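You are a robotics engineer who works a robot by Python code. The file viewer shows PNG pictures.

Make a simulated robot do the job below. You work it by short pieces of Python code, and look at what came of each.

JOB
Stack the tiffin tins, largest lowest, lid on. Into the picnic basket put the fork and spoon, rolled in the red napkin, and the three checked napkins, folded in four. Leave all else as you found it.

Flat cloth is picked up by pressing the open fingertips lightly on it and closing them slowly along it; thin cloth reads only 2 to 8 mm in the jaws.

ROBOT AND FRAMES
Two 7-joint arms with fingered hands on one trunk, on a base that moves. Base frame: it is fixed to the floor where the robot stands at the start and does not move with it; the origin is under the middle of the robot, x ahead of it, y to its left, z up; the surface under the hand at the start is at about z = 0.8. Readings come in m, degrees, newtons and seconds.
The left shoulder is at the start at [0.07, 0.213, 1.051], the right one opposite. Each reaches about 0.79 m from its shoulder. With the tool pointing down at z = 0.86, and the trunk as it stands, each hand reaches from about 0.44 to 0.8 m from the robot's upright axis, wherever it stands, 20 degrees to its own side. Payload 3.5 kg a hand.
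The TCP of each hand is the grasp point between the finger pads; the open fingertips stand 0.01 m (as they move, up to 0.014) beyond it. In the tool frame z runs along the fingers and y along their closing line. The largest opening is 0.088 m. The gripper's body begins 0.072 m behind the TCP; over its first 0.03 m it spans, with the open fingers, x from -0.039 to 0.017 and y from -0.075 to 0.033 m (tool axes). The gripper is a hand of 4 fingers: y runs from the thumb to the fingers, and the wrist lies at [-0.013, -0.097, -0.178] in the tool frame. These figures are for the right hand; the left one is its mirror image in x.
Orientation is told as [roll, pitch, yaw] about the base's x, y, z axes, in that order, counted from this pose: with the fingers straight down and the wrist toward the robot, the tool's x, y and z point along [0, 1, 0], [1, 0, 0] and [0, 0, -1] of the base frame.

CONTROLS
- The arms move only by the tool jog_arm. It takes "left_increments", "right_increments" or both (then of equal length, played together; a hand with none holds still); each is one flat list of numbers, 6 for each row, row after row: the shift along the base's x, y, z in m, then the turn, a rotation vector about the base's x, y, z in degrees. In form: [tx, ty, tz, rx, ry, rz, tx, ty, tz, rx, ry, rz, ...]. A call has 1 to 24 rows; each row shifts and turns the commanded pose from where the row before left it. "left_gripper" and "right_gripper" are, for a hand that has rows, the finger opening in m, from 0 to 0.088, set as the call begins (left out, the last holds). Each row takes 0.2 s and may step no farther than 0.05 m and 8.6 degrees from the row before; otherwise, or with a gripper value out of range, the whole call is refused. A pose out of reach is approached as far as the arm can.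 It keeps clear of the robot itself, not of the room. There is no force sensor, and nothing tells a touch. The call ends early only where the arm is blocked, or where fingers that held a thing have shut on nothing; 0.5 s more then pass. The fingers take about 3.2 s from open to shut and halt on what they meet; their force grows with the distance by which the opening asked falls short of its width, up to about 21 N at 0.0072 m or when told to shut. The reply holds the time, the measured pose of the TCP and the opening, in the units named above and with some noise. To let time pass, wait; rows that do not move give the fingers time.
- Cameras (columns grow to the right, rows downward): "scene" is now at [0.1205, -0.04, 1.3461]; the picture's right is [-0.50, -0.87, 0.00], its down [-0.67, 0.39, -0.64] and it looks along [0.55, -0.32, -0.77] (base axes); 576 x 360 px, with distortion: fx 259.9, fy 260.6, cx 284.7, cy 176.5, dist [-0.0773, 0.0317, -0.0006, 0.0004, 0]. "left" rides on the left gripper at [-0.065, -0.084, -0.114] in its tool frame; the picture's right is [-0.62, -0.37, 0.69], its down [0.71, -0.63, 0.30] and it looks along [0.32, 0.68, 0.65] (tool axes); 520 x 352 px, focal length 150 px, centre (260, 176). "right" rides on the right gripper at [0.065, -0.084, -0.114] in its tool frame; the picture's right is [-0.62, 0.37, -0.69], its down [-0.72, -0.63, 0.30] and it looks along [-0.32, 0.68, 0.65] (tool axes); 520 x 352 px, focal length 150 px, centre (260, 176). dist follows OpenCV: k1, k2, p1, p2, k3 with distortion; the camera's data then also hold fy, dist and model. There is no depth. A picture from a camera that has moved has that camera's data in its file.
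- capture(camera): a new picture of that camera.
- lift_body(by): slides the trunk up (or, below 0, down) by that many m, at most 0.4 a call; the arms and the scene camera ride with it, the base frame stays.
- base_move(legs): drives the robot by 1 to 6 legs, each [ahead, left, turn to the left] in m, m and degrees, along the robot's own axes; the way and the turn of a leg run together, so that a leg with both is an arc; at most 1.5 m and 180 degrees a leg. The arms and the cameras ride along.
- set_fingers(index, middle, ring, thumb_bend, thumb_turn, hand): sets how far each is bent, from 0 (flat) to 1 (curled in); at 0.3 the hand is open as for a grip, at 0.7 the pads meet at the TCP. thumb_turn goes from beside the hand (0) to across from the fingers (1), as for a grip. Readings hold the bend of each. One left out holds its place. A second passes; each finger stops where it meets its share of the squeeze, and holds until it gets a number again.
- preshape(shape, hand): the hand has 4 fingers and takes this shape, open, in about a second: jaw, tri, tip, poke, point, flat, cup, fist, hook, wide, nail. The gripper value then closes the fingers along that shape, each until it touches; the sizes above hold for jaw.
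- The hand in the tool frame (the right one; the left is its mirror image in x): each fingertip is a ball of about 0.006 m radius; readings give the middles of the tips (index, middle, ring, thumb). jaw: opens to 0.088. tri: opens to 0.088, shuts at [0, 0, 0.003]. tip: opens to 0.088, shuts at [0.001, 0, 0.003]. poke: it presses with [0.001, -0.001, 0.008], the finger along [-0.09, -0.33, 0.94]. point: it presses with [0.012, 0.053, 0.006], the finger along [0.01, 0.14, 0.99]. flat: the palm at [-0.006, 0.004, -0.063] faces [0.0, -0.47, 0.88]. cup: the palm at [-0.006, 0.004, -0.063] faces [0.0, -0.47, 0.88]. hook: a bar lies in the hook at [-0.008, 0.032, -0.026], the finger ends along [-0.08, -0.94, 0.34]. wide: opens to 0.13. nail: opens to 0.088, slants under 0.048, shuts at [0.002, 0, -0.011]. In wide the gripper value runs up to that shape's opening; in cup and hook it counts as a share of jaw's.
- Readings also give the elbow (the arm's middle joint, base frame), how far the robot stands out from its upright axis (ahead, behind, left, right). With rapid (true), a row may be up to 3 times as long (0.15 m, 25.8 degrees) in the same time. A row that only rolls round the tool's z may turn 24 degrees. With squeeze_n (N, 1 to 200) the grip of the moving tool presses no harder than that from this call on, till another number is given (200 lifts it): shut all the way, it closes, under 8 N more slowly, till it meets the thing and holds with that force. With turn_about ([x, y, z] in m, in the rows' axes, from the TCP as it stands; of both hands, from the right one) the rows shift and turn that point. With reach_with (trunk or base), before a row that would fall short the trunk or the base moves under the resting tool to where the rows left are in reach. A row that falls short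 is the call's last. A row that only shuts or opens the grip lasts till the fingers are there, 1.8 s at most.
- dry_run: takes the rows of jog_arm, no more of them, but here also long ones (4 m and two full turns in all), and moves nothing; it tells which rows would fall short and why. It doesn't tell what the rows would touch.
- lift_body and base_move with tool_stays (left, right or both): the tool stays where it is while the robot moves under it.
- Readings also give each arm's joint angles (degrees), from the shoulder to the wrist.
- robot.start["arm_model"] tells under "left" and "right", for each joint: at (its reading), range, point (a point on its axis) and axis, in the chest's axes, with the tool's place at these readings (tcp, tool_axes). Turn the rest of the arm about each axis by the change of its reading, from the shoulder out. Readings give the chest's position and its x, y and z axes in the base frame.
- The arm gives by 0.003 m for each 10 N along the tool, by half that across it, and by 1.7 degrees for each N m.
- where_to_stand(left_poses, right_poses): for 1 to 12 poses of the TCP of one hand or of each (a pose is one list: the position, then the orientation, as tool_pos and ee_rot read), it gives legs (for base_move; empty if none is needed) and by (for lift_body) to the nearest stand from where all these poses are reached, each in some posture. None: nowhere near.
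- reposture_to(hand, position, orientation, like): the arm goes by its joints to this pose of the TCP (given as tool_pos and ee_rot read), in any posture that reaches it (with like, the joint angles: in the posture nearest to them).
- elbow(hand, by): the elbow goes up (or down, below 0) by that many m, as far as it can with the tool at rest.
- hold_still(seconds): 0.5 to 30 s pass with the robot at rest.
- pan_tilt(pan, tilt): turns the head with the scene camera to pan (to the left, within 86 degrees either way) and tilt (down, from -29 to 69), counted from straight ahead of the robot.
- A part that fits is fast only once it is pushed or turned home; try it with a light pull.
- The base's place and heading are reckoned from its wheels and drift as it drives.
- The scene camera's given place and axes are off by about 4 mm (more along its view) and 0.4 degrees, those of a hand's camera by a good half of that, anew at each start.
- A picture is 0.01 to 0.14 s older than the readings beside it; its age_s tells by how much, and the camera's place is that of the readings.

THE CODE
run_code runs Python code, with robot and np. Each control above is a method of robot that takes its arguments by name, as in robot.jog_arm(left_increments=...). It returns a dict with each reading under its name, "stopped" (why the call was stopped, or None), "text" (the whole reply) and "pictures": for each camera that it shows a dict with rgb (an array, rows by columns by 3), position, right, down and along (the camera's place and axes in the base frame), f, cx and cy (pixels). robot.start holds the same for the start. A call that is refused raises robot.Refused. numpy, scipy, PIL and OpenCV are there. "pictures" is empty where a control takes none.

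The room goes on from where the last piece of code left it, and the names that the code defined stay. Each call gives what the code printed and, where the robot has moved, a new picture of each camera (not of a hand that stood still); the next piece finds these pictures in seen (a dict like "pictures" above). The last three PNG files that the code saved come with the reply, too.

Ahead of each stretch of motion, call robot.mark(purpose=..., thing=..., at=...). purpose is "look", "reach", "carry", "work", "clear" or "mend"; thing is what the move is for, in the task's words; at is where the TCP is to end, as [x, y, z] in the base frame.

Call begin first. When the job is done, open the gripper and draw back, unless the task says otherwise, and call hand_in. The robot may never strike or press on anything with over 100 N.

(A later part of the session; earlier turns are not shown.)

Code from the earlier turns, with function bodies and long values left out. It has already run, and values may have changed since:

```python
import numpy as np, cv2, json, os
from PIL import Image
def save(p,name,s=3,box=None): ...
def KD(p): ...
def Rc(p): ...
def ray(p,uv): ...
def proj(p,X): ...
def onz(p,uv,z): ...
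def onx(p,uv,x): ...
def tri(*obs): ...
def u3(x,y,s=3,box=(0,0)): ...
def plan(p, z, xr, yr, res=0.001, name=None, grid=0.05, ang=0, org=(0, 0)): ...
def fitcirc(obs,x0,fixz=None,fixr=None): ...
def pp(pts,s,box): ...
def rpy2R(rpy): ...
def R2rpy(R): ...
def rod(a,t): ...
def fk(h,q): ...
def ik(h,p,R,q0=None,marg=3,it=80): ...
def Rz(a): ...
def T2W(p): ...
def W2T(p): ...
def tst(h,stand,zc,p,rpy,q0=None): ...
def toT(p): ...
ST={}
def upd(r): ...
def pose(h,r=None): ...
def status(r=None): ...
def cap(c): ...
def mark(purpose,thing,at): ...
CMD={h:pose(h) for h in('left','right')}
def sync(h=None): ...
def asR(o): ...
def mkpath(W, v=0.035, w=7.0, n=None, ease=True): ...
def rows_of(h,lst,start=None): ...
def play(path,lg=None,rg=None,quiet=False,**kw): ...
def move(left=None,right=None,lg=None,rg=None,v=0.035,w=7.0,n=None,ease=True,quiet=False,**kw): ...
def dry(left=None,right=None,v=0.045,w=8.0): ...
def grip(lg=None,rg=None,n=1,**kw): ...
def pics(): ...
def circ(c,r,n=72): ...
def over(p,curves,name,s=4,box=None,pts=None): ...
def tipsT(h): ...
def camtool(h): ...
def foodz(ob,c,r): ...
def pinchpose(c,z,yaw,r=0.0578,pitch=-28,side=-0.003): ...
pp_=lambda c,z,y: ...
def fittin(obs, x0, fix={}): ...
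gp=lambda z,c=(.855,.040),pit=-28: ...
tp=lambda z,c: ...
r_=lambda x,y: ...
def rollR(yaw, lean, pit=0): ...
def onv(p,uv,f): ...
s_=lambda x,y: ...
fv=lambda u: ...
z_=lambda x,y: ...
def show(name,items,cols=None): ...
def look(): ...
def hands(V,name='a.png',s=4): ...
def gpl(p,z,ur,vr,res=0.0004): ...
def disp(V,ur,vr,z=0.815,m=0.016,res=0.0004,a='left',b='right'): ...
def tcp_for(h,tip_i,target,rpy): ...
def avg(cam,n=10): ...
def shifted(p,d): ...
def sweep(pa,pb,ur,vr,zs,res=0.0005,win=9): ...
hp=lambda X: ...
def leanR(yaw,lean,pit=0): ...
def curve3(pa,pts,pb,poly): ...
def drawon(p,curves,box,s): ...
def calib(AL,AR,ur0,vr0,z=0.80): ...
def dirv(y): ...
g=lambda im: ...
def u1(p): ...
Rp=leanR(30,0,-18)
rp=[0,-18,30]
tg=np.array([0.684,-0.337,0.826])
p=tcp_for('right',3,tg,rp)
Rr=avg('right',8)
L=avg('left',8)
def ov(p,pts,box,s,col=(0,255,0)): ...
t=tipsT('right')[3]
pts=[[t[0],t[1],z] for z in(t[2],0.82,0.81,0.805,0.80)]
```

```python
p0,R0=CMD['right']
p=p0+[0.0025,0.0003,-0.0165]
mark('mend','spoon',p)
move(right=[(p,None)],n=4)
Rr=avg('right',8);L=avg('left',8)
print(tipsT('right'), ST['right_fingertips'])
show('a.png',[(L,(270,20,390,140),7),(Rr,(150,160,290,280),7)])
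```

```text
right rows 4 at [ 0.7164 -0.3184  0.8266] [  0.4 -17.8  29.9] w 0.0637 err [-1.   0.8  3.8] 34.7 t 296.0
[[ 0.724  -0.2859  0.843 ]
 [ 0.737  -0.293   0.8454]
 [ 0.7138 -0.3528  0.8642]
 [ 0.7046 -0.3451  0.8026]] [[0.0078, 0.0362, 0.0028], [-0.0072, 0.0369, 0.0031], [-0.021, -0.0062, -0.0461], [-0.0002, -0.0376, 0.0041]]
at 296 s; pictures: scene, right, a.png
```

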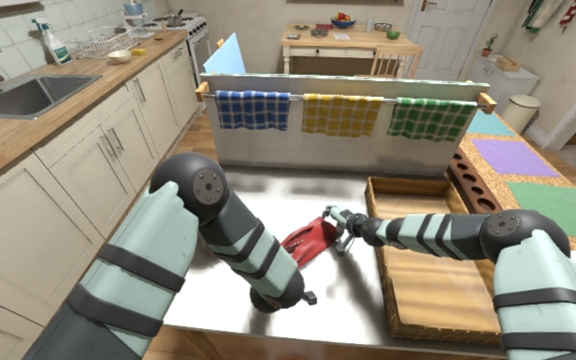

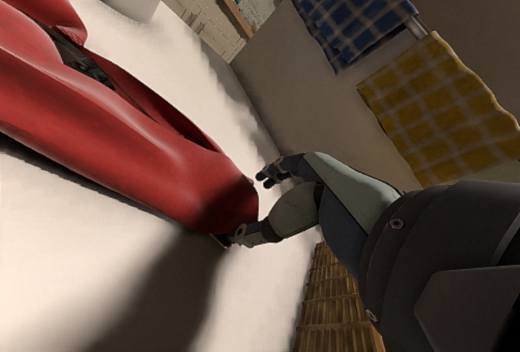

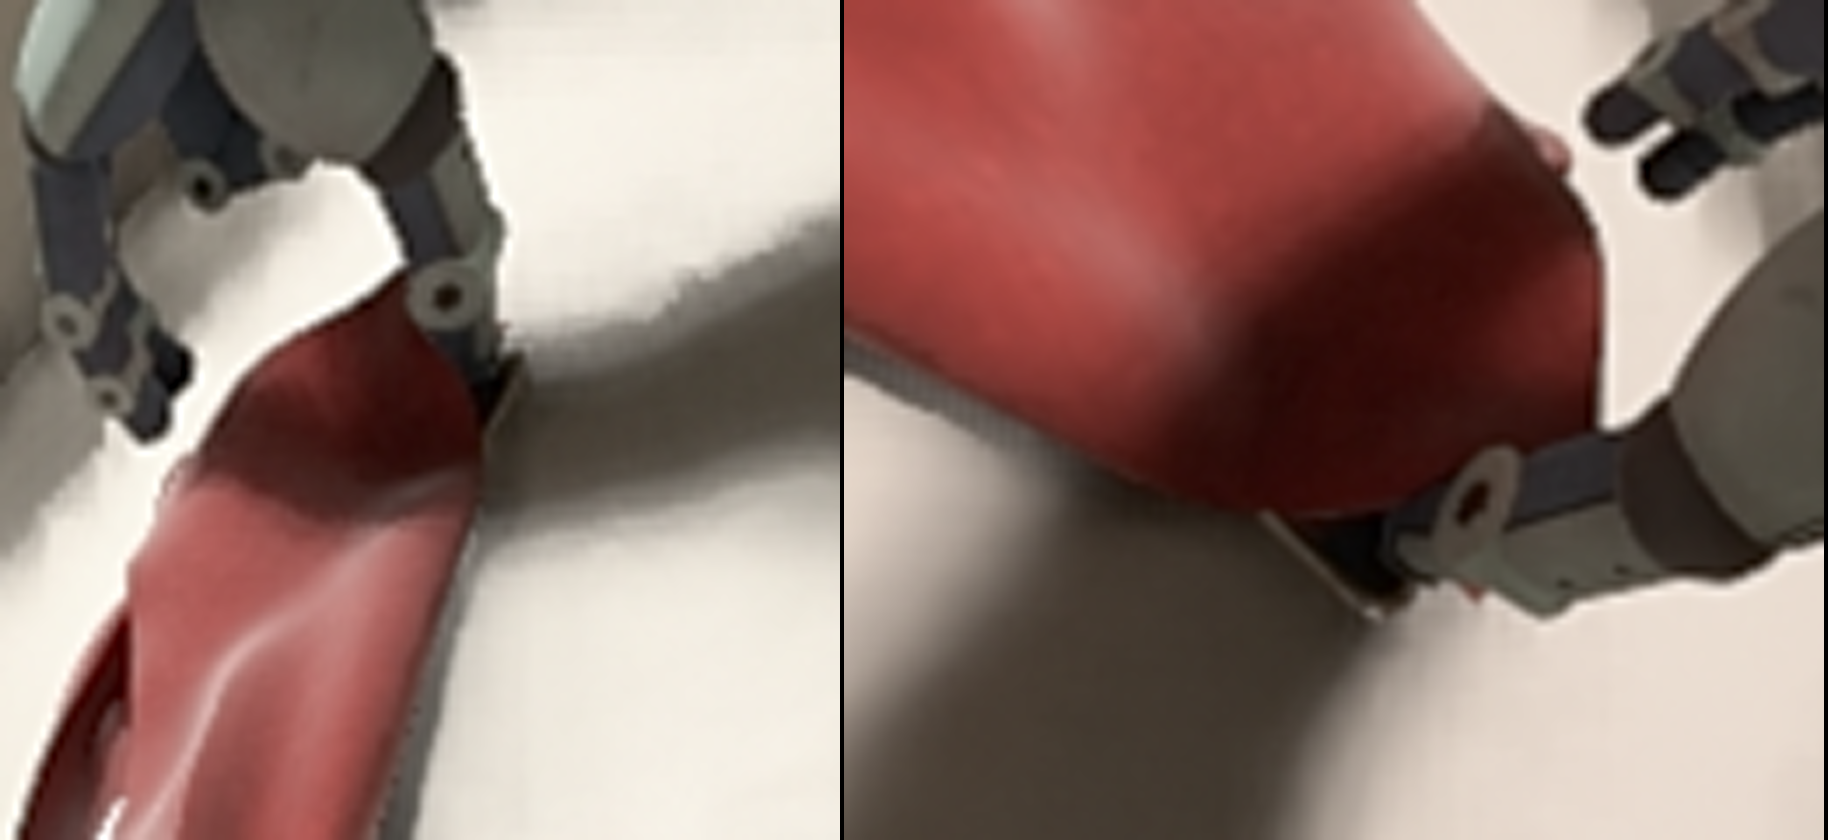

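```python
R0=np.array([[0,1,0],[1,0,0],[0,0,-1.]]).T
print(R2rpy(CMD['right'][1]),R2rpy(CMD['left'][1]),R2rpy(pose('right')[1]),CMD['right'][0])
print(tipsT('right'))
import types
used=set()
for k,f in list(globals().items()):
    if isinstance(f,types.FunctionType):
        try: used|={n for n in f.__code__.co_names if n in globals() and not callable(globals()[n]) and not isinstance(globals()[n],types.ModuleType)}
        except: pass
print(used)
S=avg('scene',10)
show('a.png',[(Rr,(0,0,280,260),4),(S,(270,200,370,280),8)])
```

```text
[  0. -18.  30.] [ -0. -10.   4.] [  0.4 -17.8  29.9] [ 0.7174 -0.3192  0.8228]
[[ 0.7431 -0.294   0.8351]
 [ 0.7513 -0.3066  0.8349]
 [ 0.7097 -0.3468  0.8685]
 [ 0.6865 -0.3357  0.8112]]
{'ARM', 'TH', 't', 'e', 'ST', 'CMD', 'R0', 'robot', 'x'}
at 298 s; pictures: a.png
```

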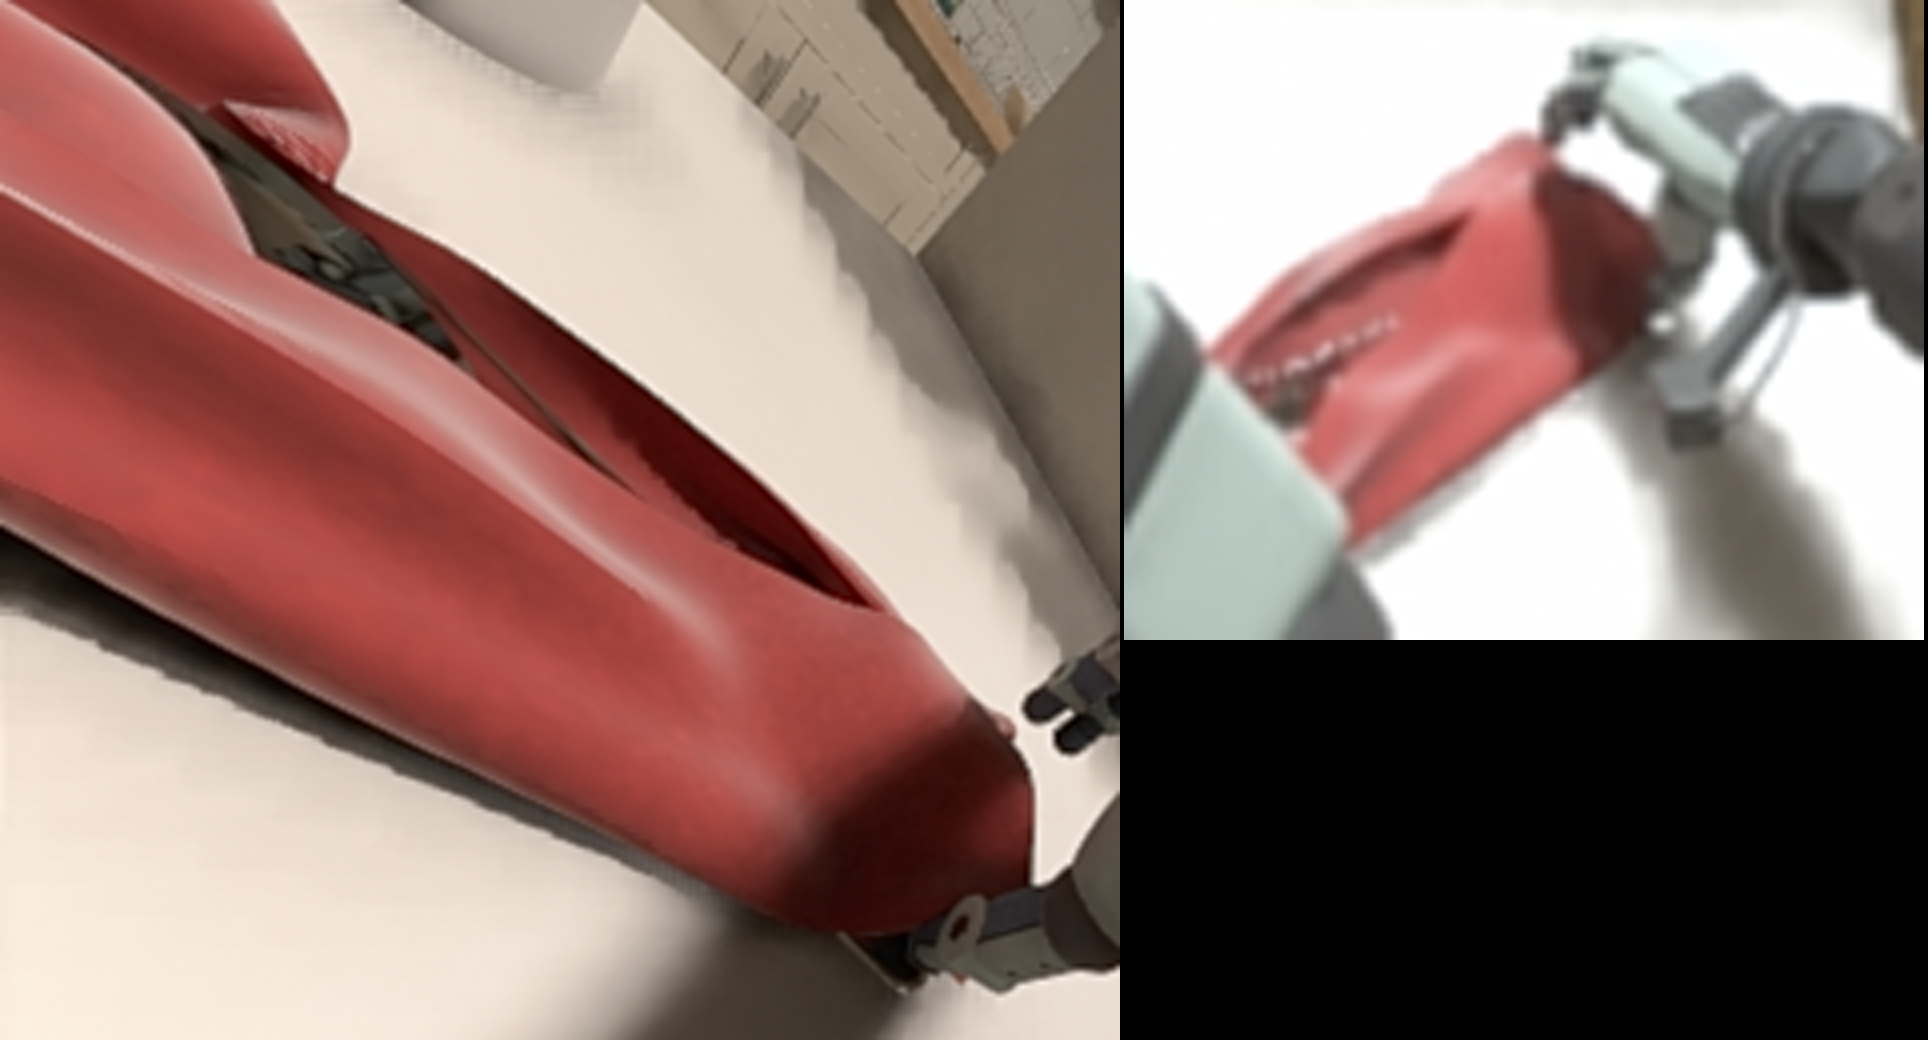

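```python
pl,Rl=CMD['left']
p=pl+[-0.03,0.01,0.02]
dry(left=[(p,Rl)])
mark('mend','red napkin',p)
move(left=[(p,None)],n=5)
def views(boxL=(200,20,400,260),boxR=(0,0,280,260),sl=3.5,sr=3.5,n=6):
    global S,L,Rr
    S=avg('scene',n);L=avg('left',n);Rr=avg('right',n)
    show('a.png',[(L,boxL,sl),(Rr,boxR,sr)])
views();status()
```

```text
every row is in reach
left fingertips at the last pose, as now bent (base frame): [[0.482, -0.253, 0.858], [0.483, -0.238, 0.857], [0.477, -0.224, 0.861], [0.471, -0.246, 0.856]]
left rows 5 at [ 0.5129 -0.1592  0.8621] [  0.2 -10.    4.1] w 0.0 err [ 0.9 -1.2  0.1] 0.2 t 299.7
t 299.7 stopped None base [ 0.0771 -0.2227] 0.0 zc 1.1691
  left [ 0.5129 -0.1592  0.8621] [  0.2 -10.    4.1] w 0.0 jaw q [115.8, -11.8, 39.8, 124.8, 65.0, 40.0, 50.0] elb [ 0.41 -0.09  1.27]
  right [ 0.7168 -0.3181  0.8262] [  0.4 -17.8  30. ] w 0.0612 tri q [97.0, 20.4, 32.8, 78.6, -9.2, 15.4, -57.2] elb [ 0.43 -0.52  1.18]
at 300 s; pictures: scene, left, a.png
```

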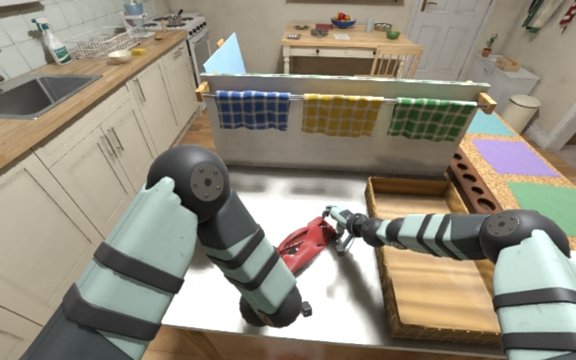

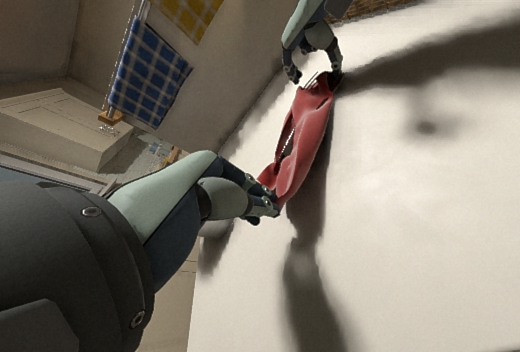

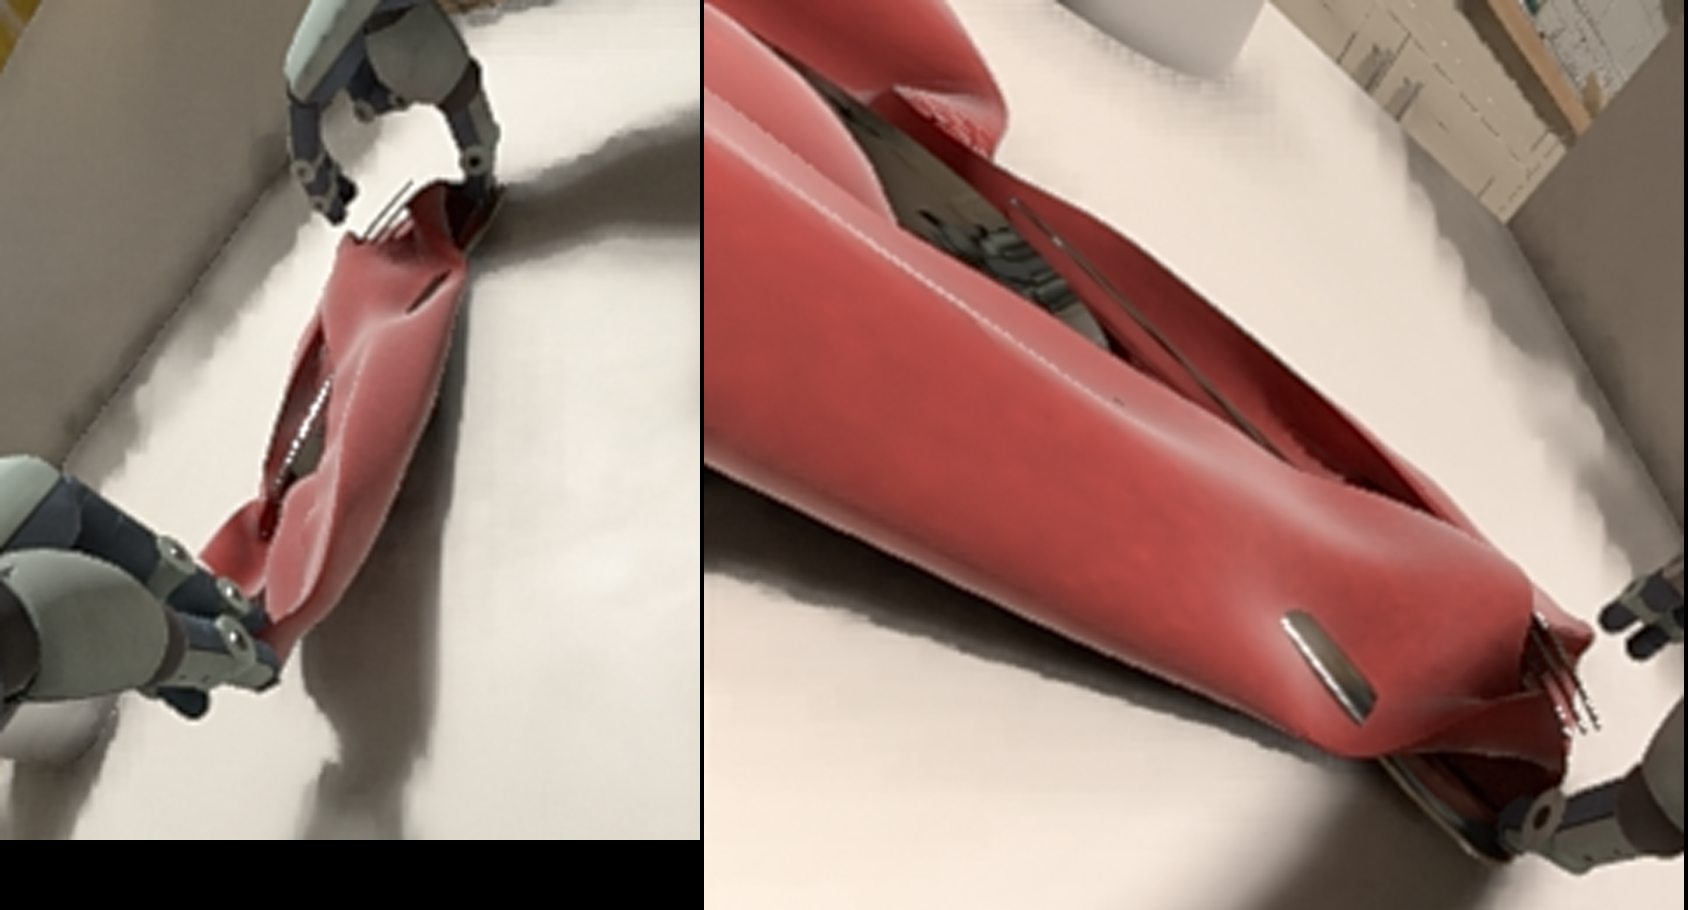

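```python
S=avg('scene',16);L=avg('left',16);Rr=avg('right',16)
def gg(p,box,s,gam=0.55):
    im=p['rgb'][box[1]:box[3],box[0]:box[2]].clip(0,255)
    im=(255*(im/255.)**gam).astype('u1')
    return cv2.resize(im,None,fx=s,fy=s,interpolation=cv2.INTER_CUBIC)
def showg(name,items,gam=0.55):
    ims=[gg(p,b if b is not None else (0,0,p['rgb'].shape[1],p['rgb'].shape[0]),s,gam) for p,b,s in items];H=max(i.shape[0] for i in ims)
    Image.fromarray(np.hstack([np.pad(i,((0,H-i.shape[0]),(0,4),(0,0))) for i in ims])).save(name)
showg('a.png',[(L,(285,55,355,135),12),(Rr,(155,160,265,255),10)])
showg('b.png',[(S,(270,205,360,280),12)],0.8)
```

```text
at 300 s; pictures: a.png, b.png
```

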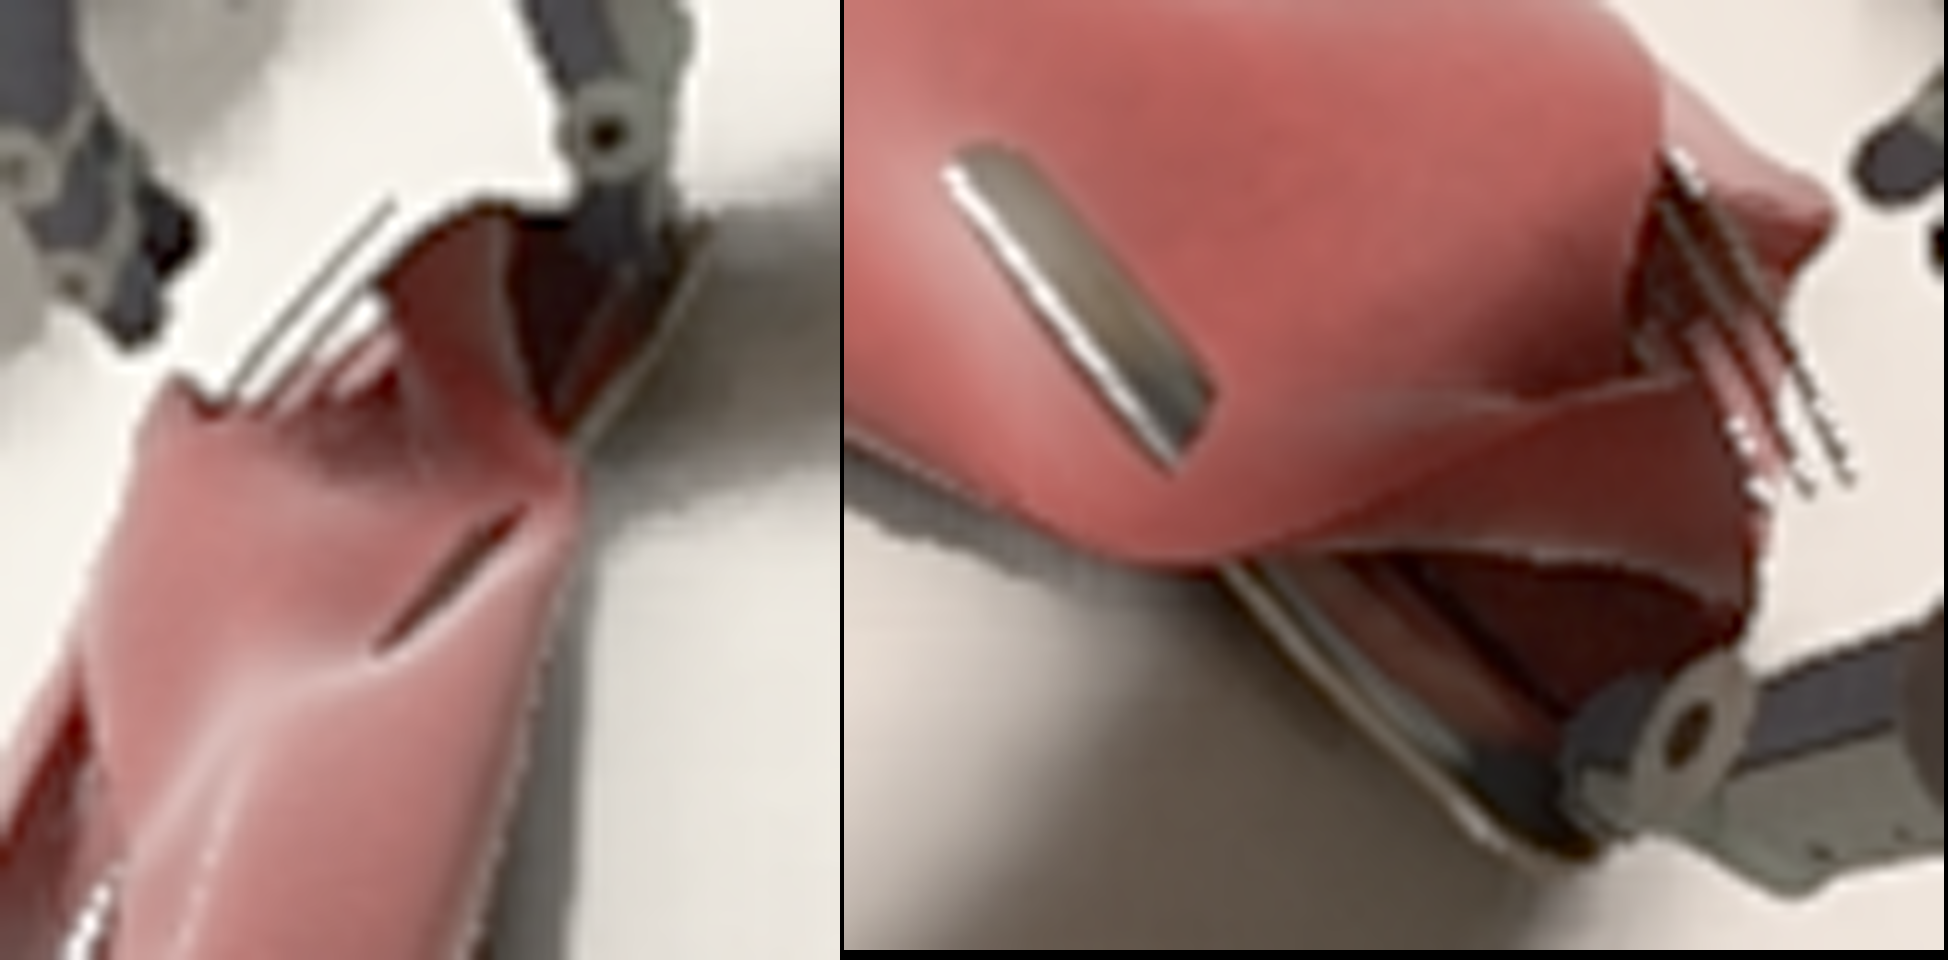

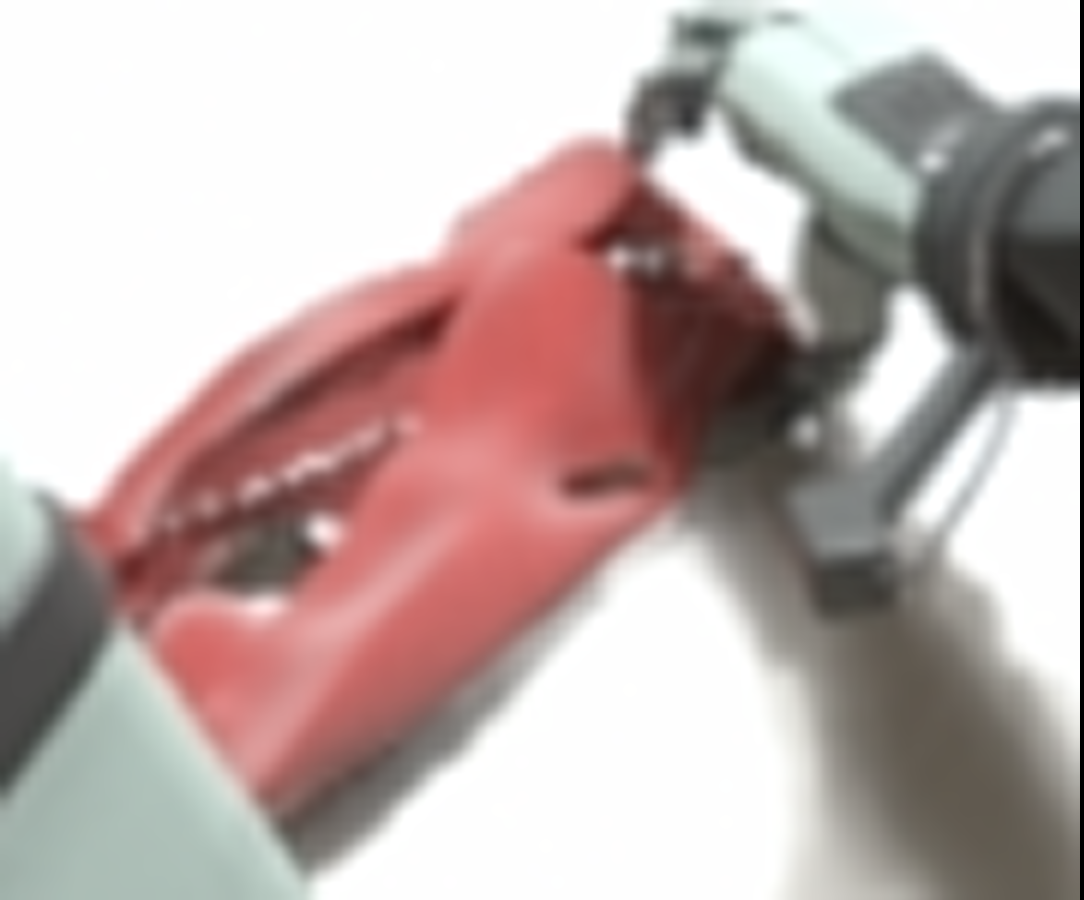

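```python
hk=np.array([0.655,-0.288]);pl=CMD['left'][0]
r=np.linalg.norm(pl[:2]-hk);a0=np.degrees(np.arctan2(*(pl[:2]-hk)[::-1]));print(r,a0)
W=[(np.r_[hk+r*np.array([np.cos(np.radians(a)),np.sin(np.radians(a))]),pl[2]],[0,-10+10*f,4-14*f]) for a,f in((a0+13,.5),(a0+26,1))]
print(W);dry(left=W)
```

```text
0.19325889371514046 137.72631099390625
[(array([ 0.4864, -0.1935,  0.862 ]), [0, -5.0, -3.0]), (array([ 0.4695, -0.2338,  0.862 ]), [0, 0, -10])]
every row is in reach
left fingertips at the last pose, as now bent (base frame): [[0.424, -0.321, 0.857], [0.43, -0.307, 0.857], [0.427, -0.292, 0.861], [0.416, -0.312, 0.857]]
at 300 s; pictures: scene
```

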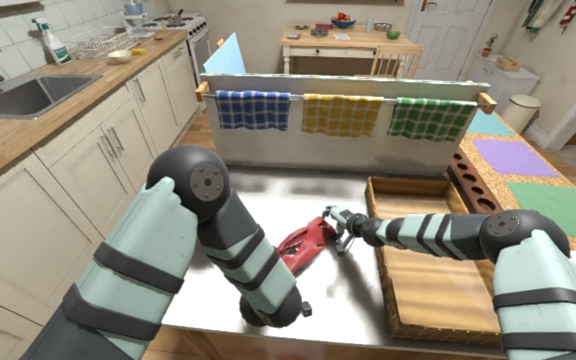

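```python
mark('mend','red napkin',W[0][0])
move(left=W[:1],n=5)
views((220,20,400,260),(0,0,280,260));status()
```

```text
left rows 5 at [ 0.487  -0.1947  0.8617] [ 0.1 -4.8 -2.9] w 0.0 err [ 0.6 -1.2 -0.3] 0.2 t 301.1
t 301.1 stopped None base [ 0.077  -0.2226] 0.0 zc 1.1691
  left [ 0.487  -0.1947  0.8617] [ 0.1 -4.8 -2.9] w 0.0 jaw q [117.3, -11.7, 44.5, 125.6, 59.8, 36.9, 40.8] elb [ 0.41 -0.09  1.28]
  right [ 0.7168 -0.3178  0.8266] [  0.4 -17.8  29.9] w 0.064 tri q [97.0, 20.3, 32.9, 78.6, -9.1, 15.4, -57.1] elb [ 0.43 -0.52  1.18]
at 301 s; pictures: scene, left, a.png
```

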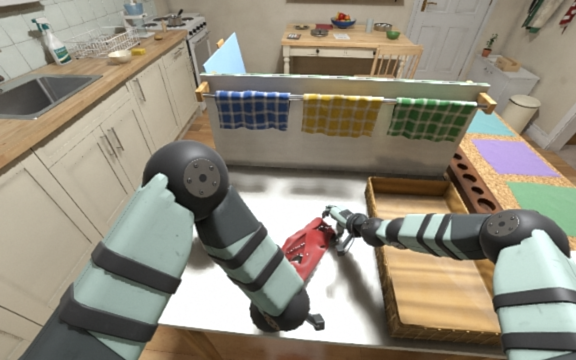

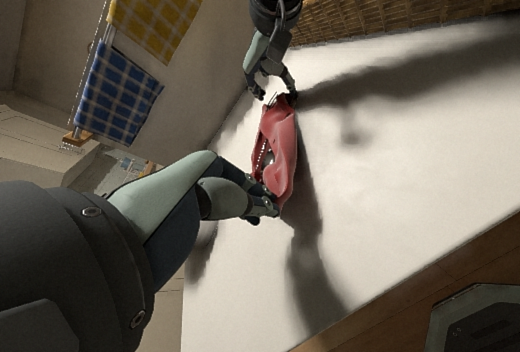

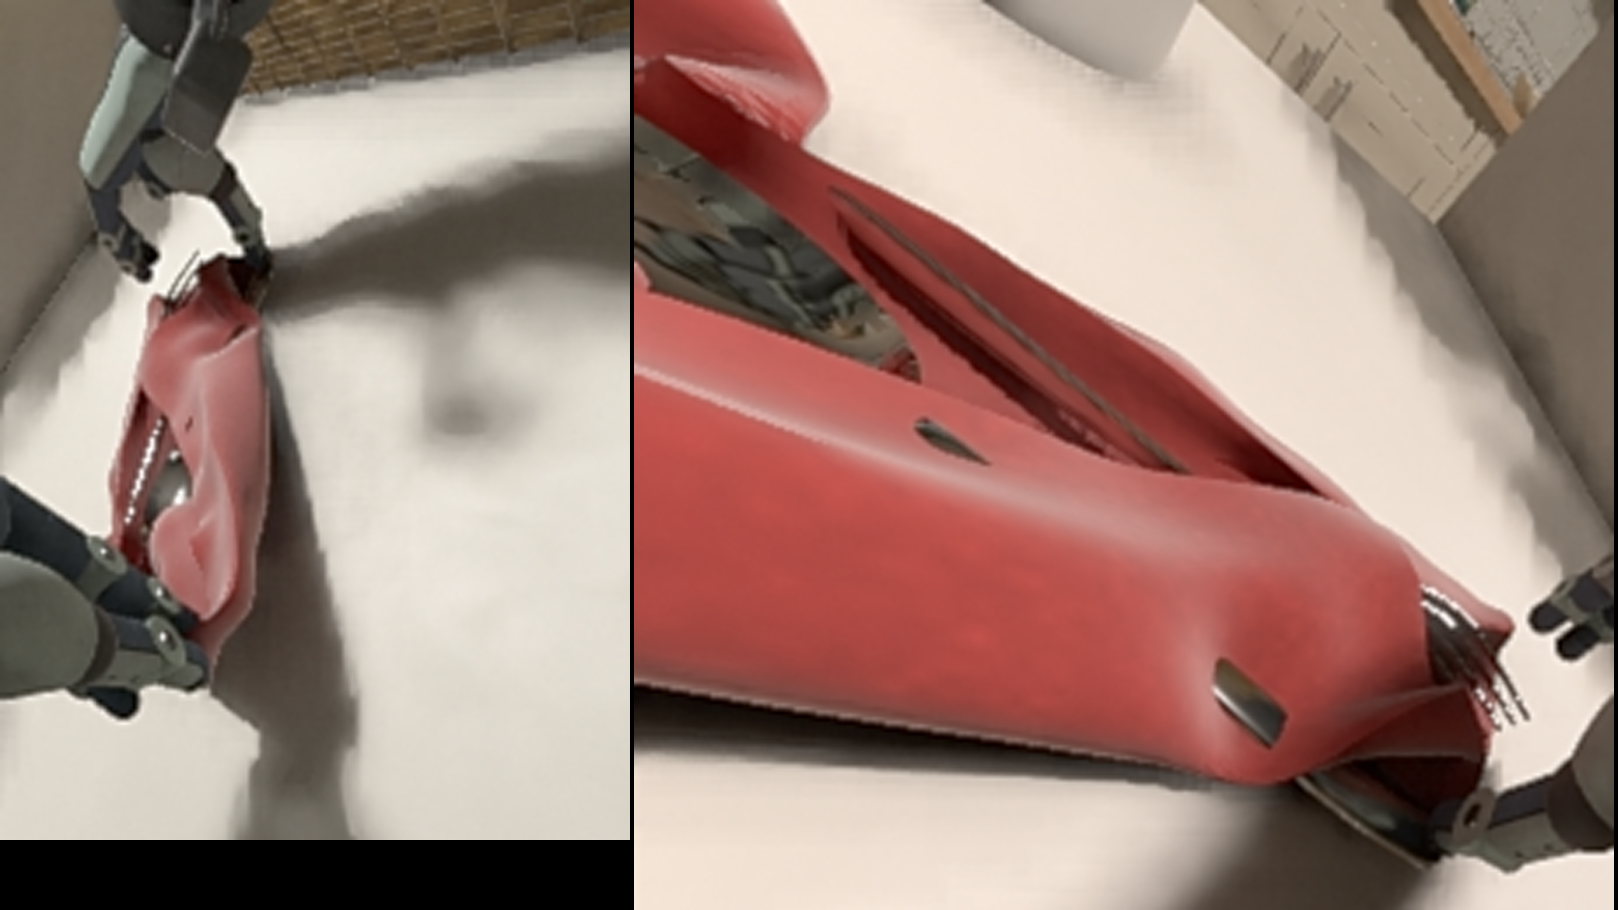

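```python
hk3=np.array([0.652,-0.288,0.81])
def arcp(az,el,r): 
    a,e_=np.radians(az),np.radians(el);return hk3+r*np.array([np.cos(e_)*np.cos(a),np.cos(e_)*np.sin(a),np.sin(e_)])
print(np.linalg.norm(CMD['left'][0]-hk3))
W=[(arcp(144,27,0.2),[0,-8,0]),(arcp(138,40,0.204),[0,-10,3])];print(W)
dry(left=W)
mark('mend','red napkin',W[-1][0])
move(left=W,n=8)
views((200,20,400,300),(0,0,280,280),3,3.3);status()
```

```text
0.19761206608409826
[(array([ 0.5078, -0.1833,  0.9008]), [0, -8, 0]), (array([ 0.5359, -0.1834,  0.9411]), [0, -10, 3])]
every row is in reach
left fingertips at the last pose, as now bent (base frame): [[0.501, -0.282, 0.937], [0.502, -0.268, 0.938], [0.497, -0.254, 0.94], [0.491, -0.275, 0.936]]
left rows 8 at [ 0.5367 -0.1848  0.9408] [ 0.3 -9.8  3.1] w 0.0 err [ 0.8 -1.3 -0.3] 0.4 t 306.9
t 306.9 stopped None base [ 0.0771 -0.2227] 0.0 zc 1.1691
  left [ 0.5367 -0.1848  0.9408] [ 0.3 -9.8  3.1] w 0.0 jaw q [129.1, -5.9, 48.7, 124.1, 61.1, 26.8, 38.0] elb [ 0.39 -0.06  1.34]
  right [ 0.7169 -0.318   0.827 ] [  0.4 -17.8  29.9] w 0.0658 tri q [97.1, 20.4, 32.9, 78.6, -9.1, 15.4, -57.1] elb [ 0.43 -0.52  1.18]
at 307 s; pictures: scene, left, a.png
```

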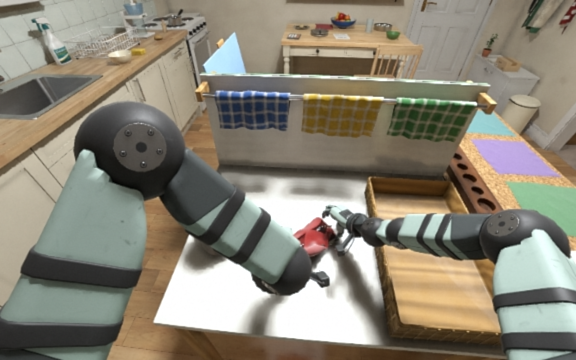

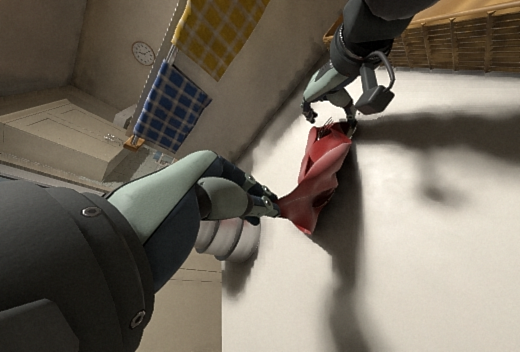

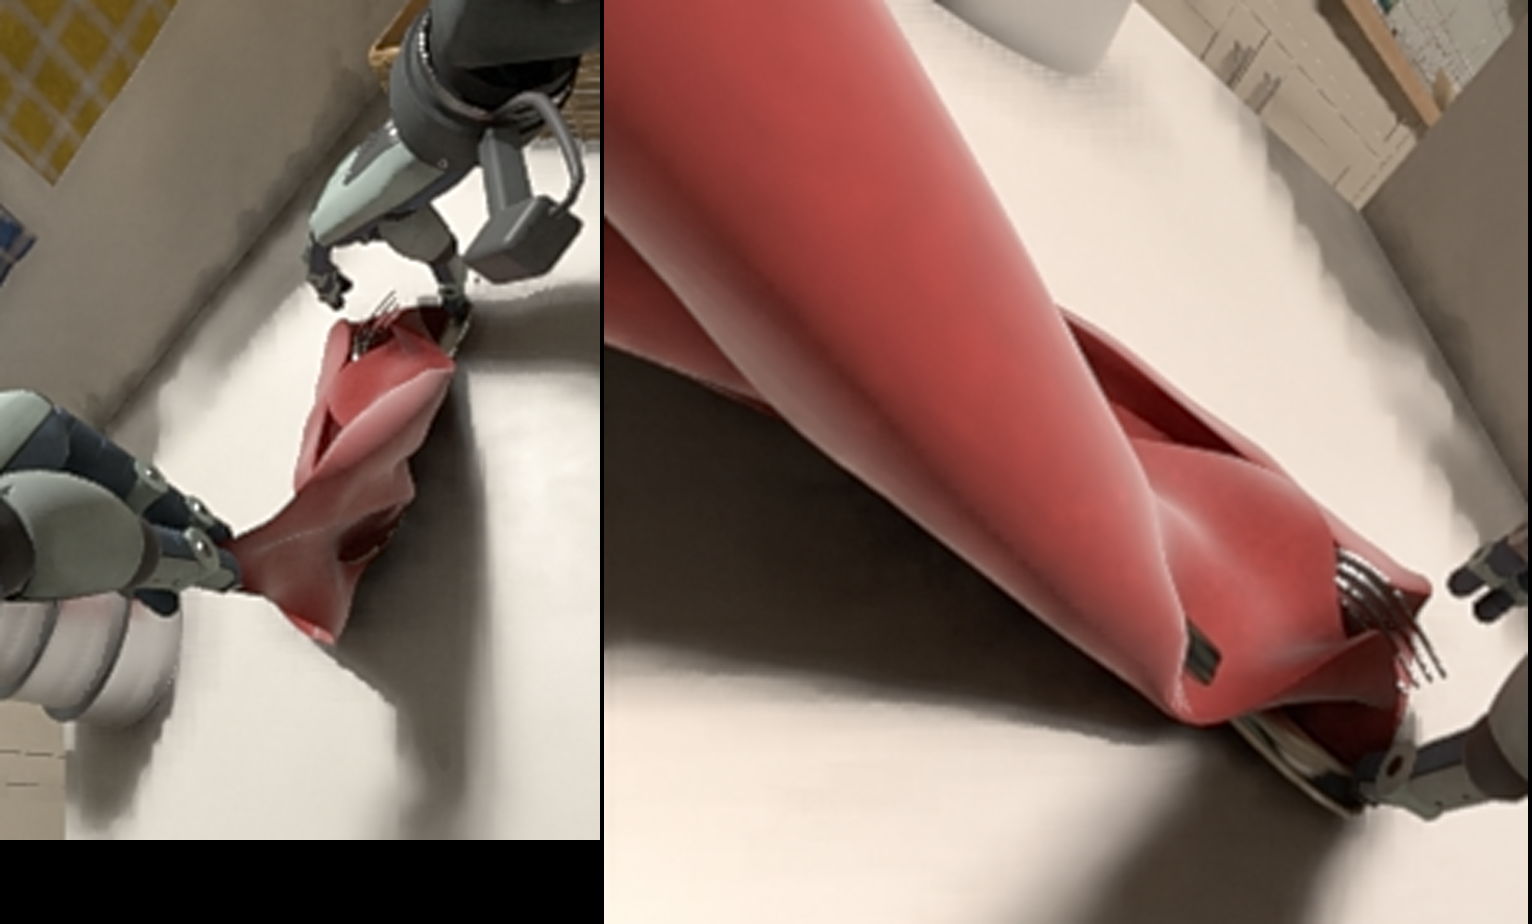

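```python
S=avg('scene',12);L=avg('left',20);Rr=avg('right',20)
showg('a.png',[(L,(270,105,370,245),8),(Rr,(130,140,260,260),8)],0.5)
```

```text
at 311 s; pictures: a.png
```

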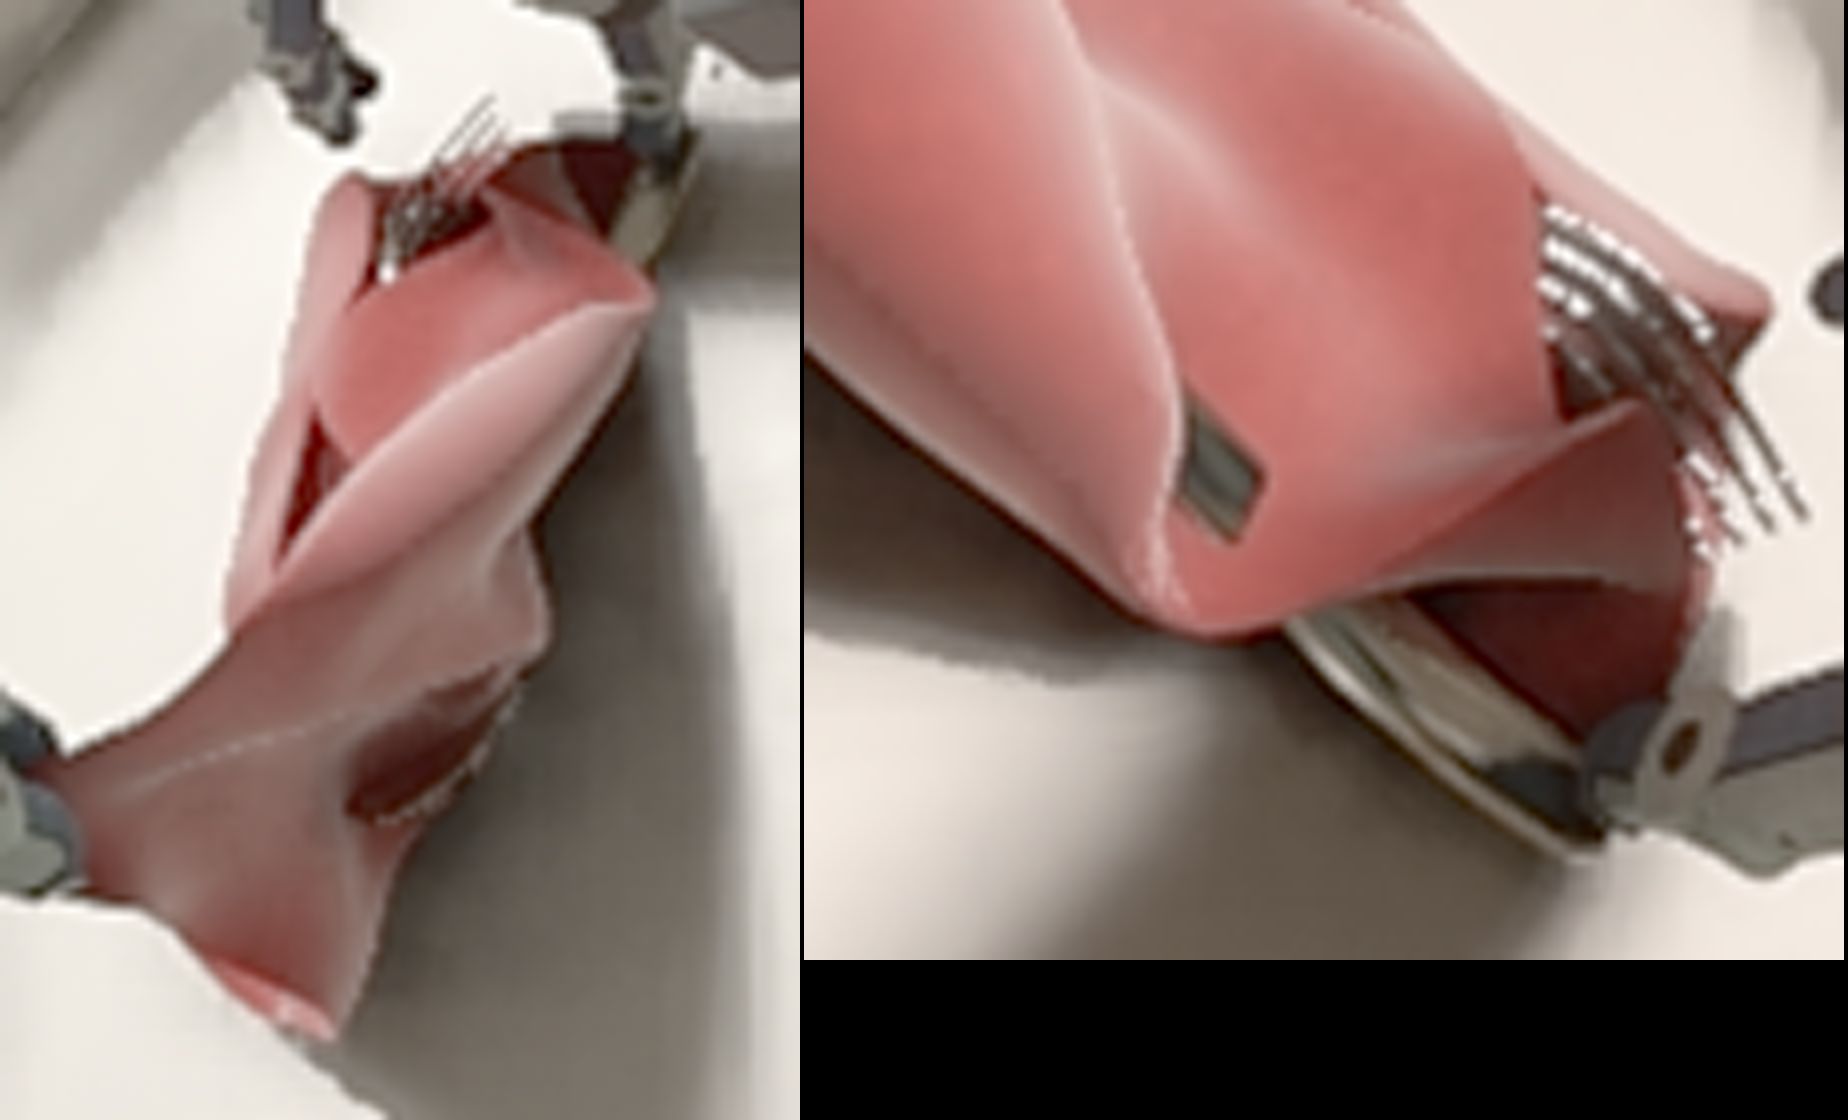

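```python
W=[(arcp(131,27,0.212),[0,-10,4]),(arcp(128,21,0.24),[0,-10,5])];print(W)
mark('mend','red napkin',W[-1][0])
move(left=W,n=9)
views((200,20,400,300),(0,0,280,280),3,3.3);status()
```

```text
[(array([ 0.5281, -0.1454,  0.9062]), [0, -10, 4]), (array([ 0.5141, -0.1114,  0.896 ]), [0, -10, 5])]
left rows 9 at [ 0.5156 -0.1128  0.896 ] [ 0.2 -9.8  5. ] w 0.0 err [ 1.6 -1.3 -0. ] 0.3 t 313.6
t 313.6 stopped None base [ 0.0771 -0.2227] 0.0 zc 1.1701
  left [ 0.5156 -0.1128  0.896 ] [ 0.2 -9.8  5. ] w 0.0 jaw q [122.6, -1.5, 38.3, 132.8, 61.4, 41.6, 43.9] elb [ 0.41 -0.04  1.31]
  right [ 0.7166 -0.3178  0.8257] [  0.4 -17.7  29.9] w 0.0612 tri q [96.9, 20.3, 32.8, 78.6, -9.2, 15.4, -57.2] elb [ 0.43 -0.52  1.18]
at 314 s; pictures: scene, left, a.png
```

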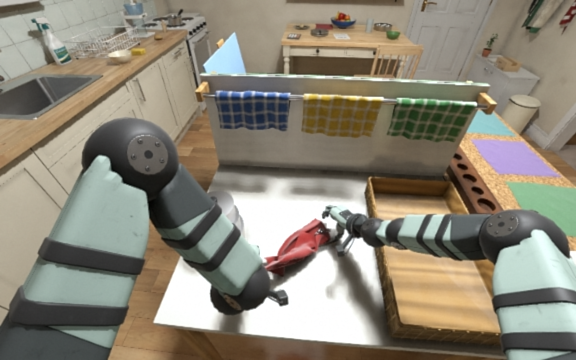

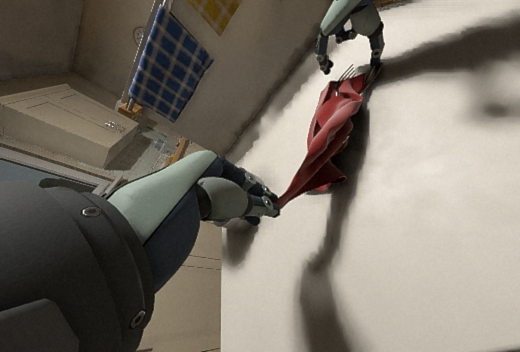

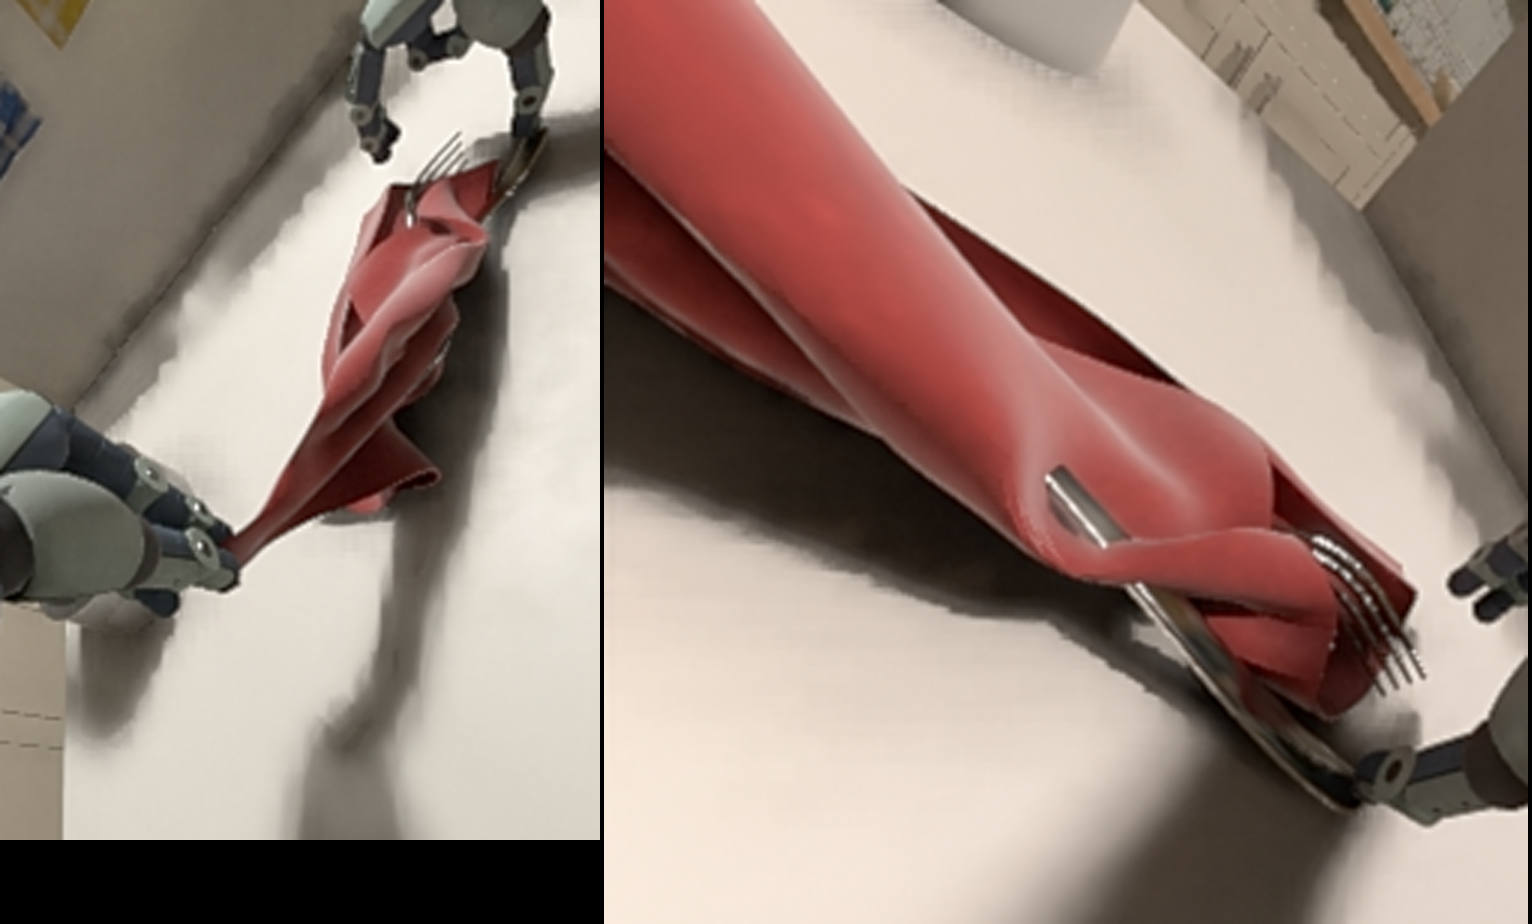

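```python
W=[([0.492,-0.072,0.868],[0,-10,5])]
dry(left=W)
mark('mend','red napkin',W[-1][0])
move(left=W,n=8)
views((200,20,400,300),(0,0,280,280),3,3.3);status()
```

```text
every row is in reach
left fingertips at the last pose, as now bent (base frame): [[0.477, -0.165, 0.864], [0.479, -0.15, 0.864], [0.472, -0.136, 0.867], [0.467, -0.159, 0.862]]
left rows 8 at [ 0.4942 -0.0733  0.8678] [ 0.2 -9.8  4.9] w 0.0 err [ 2.2 -1.3 -0.2] 0.3 t 316.2
t 316.2 stopped None base [ 0.0771 -0.2227] 0.0 zc 1.1701
  left [ 0.4942 -0.0733  0.8678] [ 0.2 -9.8  4.9] w 0.0 jaw q [117.2, -0.6, 30.7, 136.8, 62.2, 52.5, 48.5] elb [ 0.42 -0.03  1.28]
  right [ 0.7161 -0.3171  0.8261] [  0.5 -17.7  29.9] w 0.0609 tri q [96.9, 20.3, 32.9, 78.7, -9.2, 15.5, -57.1] elb [ 0.43 -0.52  1.18]
at 316 s; pictures: scene, left, a.png
```

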